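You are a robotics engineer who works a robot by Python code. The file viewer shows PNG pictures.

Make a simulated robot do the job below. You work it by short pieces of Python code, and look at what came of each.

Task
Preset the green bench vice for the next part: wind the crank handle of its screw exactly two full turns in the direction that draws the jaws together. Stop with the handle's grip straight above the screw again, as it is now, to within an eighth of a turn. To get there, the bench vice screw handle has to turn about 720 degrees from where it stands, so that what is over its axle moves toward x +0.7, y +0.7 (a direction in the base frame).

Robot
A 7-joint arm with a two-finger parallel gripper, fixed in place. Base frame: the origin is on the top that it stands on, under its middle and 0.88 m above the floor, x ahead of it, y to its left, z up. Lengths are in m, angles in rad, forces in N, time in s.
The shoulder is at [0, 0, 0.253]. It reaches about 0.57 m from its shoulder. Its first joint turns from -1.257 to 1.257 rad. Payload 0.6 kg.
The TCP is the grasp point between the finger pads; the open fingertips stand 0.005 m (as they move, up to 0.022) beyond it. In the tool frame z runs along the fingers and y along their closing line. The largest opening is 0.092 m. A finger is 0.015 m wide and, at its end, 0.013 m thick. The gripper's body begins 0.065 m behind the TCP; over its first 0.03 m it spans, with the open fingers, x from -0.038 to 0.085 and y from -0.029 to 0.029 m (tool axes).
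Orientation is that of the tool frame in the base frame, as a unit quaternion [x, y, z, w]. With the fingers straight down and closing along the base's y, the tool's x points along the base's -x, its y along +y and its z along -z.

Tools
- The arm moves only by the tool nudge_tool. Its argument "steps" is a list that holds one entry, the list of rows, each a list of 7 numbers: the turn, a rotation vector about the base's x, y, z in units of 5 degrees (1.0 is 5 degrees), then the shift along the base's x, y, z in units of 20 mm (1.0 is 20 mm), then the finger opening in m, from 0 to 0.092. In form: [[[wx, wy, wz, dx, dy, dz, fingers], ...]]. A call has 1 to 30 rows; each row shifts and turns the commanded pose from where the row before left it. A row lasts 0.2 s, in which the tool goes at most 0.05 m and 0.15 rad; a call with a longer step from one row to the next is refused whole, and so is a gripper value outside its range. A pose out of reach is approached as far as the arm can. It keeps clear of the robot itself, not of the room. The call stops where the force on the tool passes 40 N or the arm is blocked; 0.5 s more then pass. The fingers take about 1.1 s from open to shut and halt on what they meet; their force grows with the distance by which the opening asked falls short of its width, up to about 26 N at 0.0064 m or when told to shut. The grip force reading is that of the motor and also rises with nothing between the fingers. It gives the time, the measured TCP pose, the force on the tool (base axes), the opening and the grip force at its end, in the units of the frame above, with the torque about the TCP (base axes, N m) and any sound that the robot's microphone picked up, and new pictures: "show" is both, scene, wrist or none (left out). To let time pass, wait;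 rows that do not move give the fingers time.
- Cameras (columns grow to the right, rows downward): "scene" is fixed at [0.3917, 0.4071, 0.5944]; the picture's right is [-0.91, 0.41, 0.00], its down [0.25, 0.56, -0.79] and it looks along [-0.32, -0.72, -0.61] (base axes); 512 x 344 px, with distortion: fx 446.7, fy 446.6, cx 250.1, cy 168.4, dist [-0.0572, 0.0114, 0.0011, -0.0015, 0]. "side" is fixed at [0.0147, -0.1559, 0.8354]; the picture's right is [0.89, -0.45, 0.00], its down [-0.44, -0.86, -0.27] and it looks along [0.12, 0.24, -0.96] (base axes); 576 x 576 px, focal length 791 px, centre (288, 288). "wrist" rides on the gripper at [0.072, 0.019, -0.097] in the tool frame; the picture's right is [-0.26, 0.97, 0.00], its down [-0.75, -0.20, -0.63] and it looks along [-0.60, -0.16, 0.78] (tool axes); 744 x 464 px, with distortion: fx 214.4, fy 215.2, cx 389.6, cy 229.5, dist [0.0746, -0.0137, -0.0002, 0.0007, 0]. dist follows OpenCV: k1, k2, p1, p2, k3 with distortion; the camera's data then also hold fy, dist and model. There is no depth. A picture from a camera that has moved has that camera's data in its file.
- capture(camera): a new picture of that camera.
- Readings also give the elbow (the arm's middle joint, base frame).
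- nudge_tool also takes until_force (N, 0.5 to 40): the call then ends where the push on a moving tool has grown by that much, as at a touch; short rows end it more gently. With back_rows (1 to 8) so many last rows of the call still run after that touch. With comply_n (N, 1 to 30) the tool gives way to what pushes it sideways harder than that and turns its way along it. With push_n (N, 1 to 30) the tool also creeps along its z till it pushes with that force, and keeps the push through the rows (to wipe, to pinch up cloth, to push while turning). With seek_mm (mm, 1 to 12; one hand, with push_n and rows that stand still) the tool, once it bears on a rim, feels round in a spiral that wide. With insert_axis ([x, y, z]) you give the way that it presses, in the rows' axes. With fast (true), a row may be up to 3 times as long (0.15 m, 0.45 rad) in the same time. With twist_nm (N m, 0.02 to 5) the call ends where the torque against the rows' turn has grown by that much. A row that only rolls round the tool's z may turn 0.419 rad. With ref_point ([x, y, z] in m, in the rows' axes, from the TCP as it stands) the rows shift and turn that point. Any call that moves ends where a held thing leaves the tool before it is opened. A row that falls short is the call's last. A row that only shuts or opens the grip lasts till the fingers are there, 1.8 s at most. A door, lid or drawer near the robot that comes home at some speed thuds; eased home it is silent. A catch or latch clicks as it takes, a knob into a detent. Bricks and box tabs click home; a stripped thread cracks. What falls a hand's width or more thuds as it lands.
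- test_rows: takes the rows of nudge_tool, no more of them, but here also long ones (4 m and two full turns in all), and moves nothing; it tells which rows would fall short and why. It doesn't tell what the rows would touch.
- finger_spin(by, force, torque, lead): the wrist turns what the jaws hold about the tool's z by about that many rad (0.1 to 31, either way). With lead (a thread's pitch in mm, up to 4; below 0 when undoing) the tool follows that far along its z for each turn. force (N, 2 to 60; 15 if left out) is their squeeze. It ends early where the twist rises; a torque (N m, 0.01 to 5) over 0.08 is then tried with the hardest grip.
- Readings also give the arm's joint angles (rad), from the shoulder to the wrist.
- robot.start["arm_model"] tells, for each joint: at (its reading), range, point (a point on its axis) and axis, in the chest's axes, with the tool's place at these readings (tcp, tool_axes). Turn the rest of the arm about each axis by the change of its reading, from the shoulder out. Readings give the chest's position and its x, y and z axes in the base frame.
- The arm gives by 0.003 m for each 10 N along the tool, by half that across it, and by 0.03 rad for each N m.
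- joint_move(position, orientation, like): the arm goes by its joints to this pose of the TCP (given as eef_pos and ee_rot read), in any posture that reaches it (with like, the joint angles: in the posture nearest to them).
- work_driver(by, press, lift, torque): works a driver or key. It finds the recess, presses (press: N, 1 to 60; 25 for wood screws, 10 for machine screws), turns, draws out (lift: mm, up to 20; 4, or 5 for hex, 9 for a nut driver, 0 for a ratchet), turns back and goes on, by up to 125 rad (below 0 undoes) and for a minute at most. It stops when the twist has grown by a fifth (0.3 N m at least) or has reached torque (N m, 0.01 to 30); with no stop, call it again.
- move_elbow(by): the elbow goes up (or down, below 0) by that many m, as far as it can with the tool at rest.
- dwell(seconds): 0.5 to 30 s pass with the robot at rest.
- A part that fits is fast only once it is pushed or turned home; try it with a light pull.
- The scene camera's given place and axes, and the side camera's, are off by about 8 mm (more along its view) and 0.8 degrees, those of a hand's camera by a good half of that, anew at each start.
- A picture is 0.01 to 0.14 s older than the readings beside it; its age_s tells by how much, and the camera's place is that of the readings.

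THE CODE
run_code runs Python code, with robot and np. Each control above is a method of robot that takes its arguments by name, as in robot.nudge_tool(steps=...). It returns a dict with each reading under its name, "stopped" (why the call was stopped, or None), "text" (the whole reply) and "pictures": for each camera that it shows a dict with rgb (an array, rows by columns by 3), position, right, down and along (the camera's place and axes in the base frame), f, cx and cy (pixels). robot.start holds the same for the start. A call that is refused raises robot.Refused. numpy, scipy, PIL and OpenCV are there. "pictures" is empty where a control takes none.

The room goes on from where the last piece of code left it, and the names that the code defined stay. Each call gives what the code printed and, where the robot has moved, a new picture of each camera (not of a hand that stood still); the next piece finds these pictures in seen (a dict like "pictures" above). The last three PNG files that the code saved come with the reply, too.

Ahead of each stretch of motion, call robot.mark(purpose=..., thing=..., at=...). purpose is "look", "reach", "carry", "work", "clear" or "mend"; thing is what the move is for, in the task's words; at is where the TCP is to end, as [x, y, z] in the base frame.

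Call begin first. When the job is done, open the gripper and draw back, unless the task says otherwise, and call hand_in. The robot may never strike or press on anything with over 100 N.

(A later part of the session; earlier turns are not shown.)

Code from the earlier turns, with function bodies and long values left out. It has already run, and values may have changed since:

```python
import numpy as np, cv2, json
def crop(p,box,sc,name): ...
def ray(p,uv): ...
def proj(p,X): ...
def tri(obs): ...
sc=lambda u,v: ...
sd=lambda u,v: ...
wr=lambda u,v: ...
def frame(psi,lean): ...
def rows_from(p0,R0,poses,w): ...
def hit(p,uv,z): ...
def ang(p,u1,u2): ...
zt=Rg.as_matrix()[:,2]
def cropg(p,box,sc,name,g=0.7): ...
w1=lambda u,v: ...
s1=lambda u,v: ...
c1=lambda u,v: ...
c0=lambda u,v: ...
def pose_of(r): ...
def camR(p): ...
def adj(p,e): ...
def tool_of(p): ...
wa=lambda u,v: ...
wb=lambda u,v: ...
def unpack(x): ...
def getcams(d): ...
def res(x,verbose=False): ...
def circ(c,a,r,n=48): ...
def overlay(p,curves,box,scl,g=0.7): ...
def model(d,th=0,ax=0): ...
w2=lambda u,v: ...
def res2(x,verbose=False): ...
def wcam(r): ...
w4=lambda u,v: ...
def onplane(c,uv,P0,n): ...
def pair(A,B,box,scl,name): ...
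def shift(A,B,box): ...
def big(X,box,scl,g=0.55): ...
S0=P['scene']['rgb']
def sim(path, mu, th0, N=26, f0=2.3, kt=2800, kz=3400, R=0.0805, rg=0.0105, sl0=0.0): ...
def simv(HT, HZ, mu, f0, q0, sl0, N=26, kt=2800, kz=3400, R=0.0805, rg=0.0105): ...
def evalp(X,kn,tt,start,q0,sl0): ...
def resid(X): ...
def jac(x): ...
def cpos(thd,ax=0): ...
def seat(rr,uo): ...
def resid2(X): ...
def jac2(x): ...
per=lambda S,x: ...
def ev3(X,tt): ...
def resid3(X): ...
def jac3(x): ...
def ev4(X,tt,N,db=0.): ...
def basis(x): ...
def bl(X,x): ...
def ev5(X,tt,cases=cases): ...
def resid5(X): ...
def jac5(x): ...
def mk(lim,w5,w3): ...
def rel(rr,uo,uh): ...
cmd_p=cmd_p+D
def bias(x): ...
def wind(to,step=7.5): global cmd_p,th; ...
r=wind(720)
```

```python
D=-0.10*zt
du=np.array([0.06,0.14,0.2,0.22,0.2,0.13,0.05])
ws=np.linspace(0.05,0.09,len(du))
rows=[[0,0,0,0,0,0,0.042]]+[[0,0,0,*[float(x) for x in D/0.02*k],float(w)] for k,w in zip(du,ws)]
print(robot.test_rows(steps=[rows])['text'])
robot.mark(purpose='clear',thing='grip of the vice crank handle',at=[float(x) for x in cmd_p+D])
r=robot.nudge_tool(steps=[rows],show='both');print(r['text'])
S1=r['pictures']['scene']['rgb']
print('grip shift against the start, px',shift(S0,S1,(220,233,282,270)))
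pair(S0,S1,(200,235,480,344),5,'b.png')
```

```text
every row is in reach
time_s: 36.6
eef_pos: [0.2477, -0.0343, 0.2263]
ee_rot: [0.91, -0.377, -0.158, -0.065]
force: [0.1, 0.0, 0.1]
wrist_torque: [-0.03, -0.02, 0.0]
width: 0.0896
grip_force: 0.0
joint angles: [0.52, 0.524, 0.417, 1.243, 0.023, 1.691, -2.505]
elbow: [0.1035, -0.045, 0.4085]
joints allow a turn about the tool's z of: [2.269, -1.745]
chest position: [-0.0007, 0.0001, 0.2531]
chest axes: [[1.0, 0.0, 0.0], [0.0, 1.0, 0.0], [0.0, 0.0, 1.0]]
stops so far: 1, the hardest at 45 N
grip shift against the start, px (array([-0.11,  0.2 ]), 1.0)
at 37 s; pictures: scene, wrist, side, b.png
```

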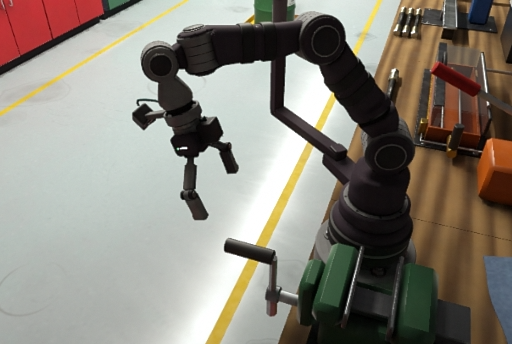

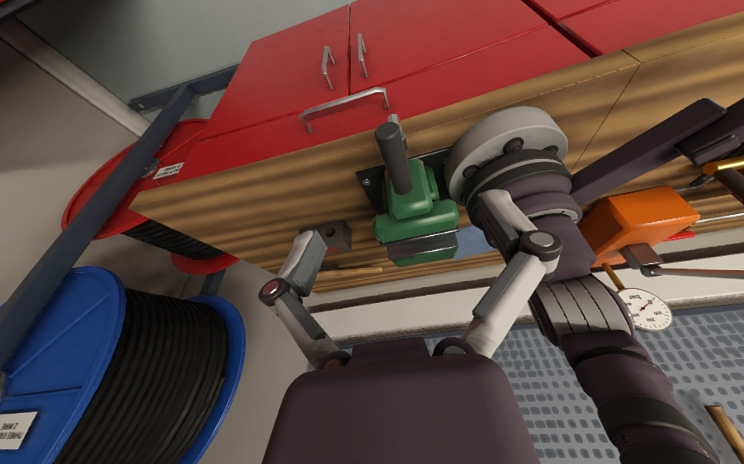

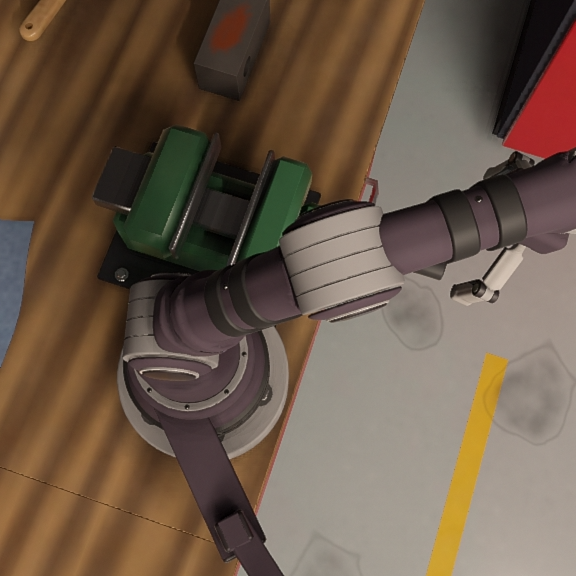

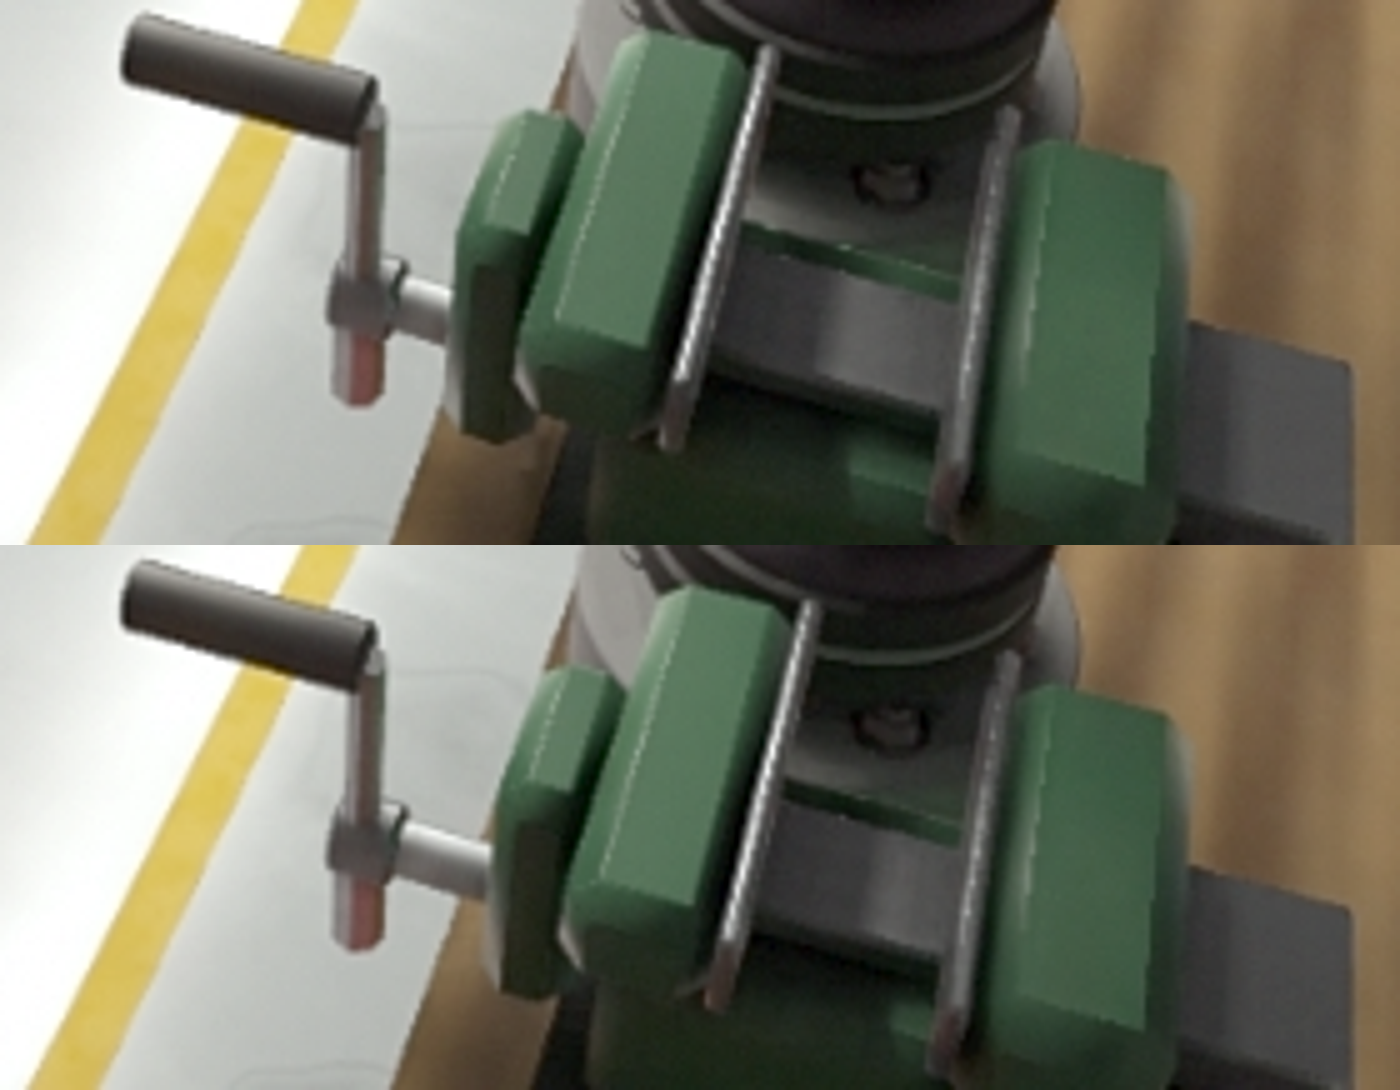

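Request:
hand_in()

```text
Handed in.
```

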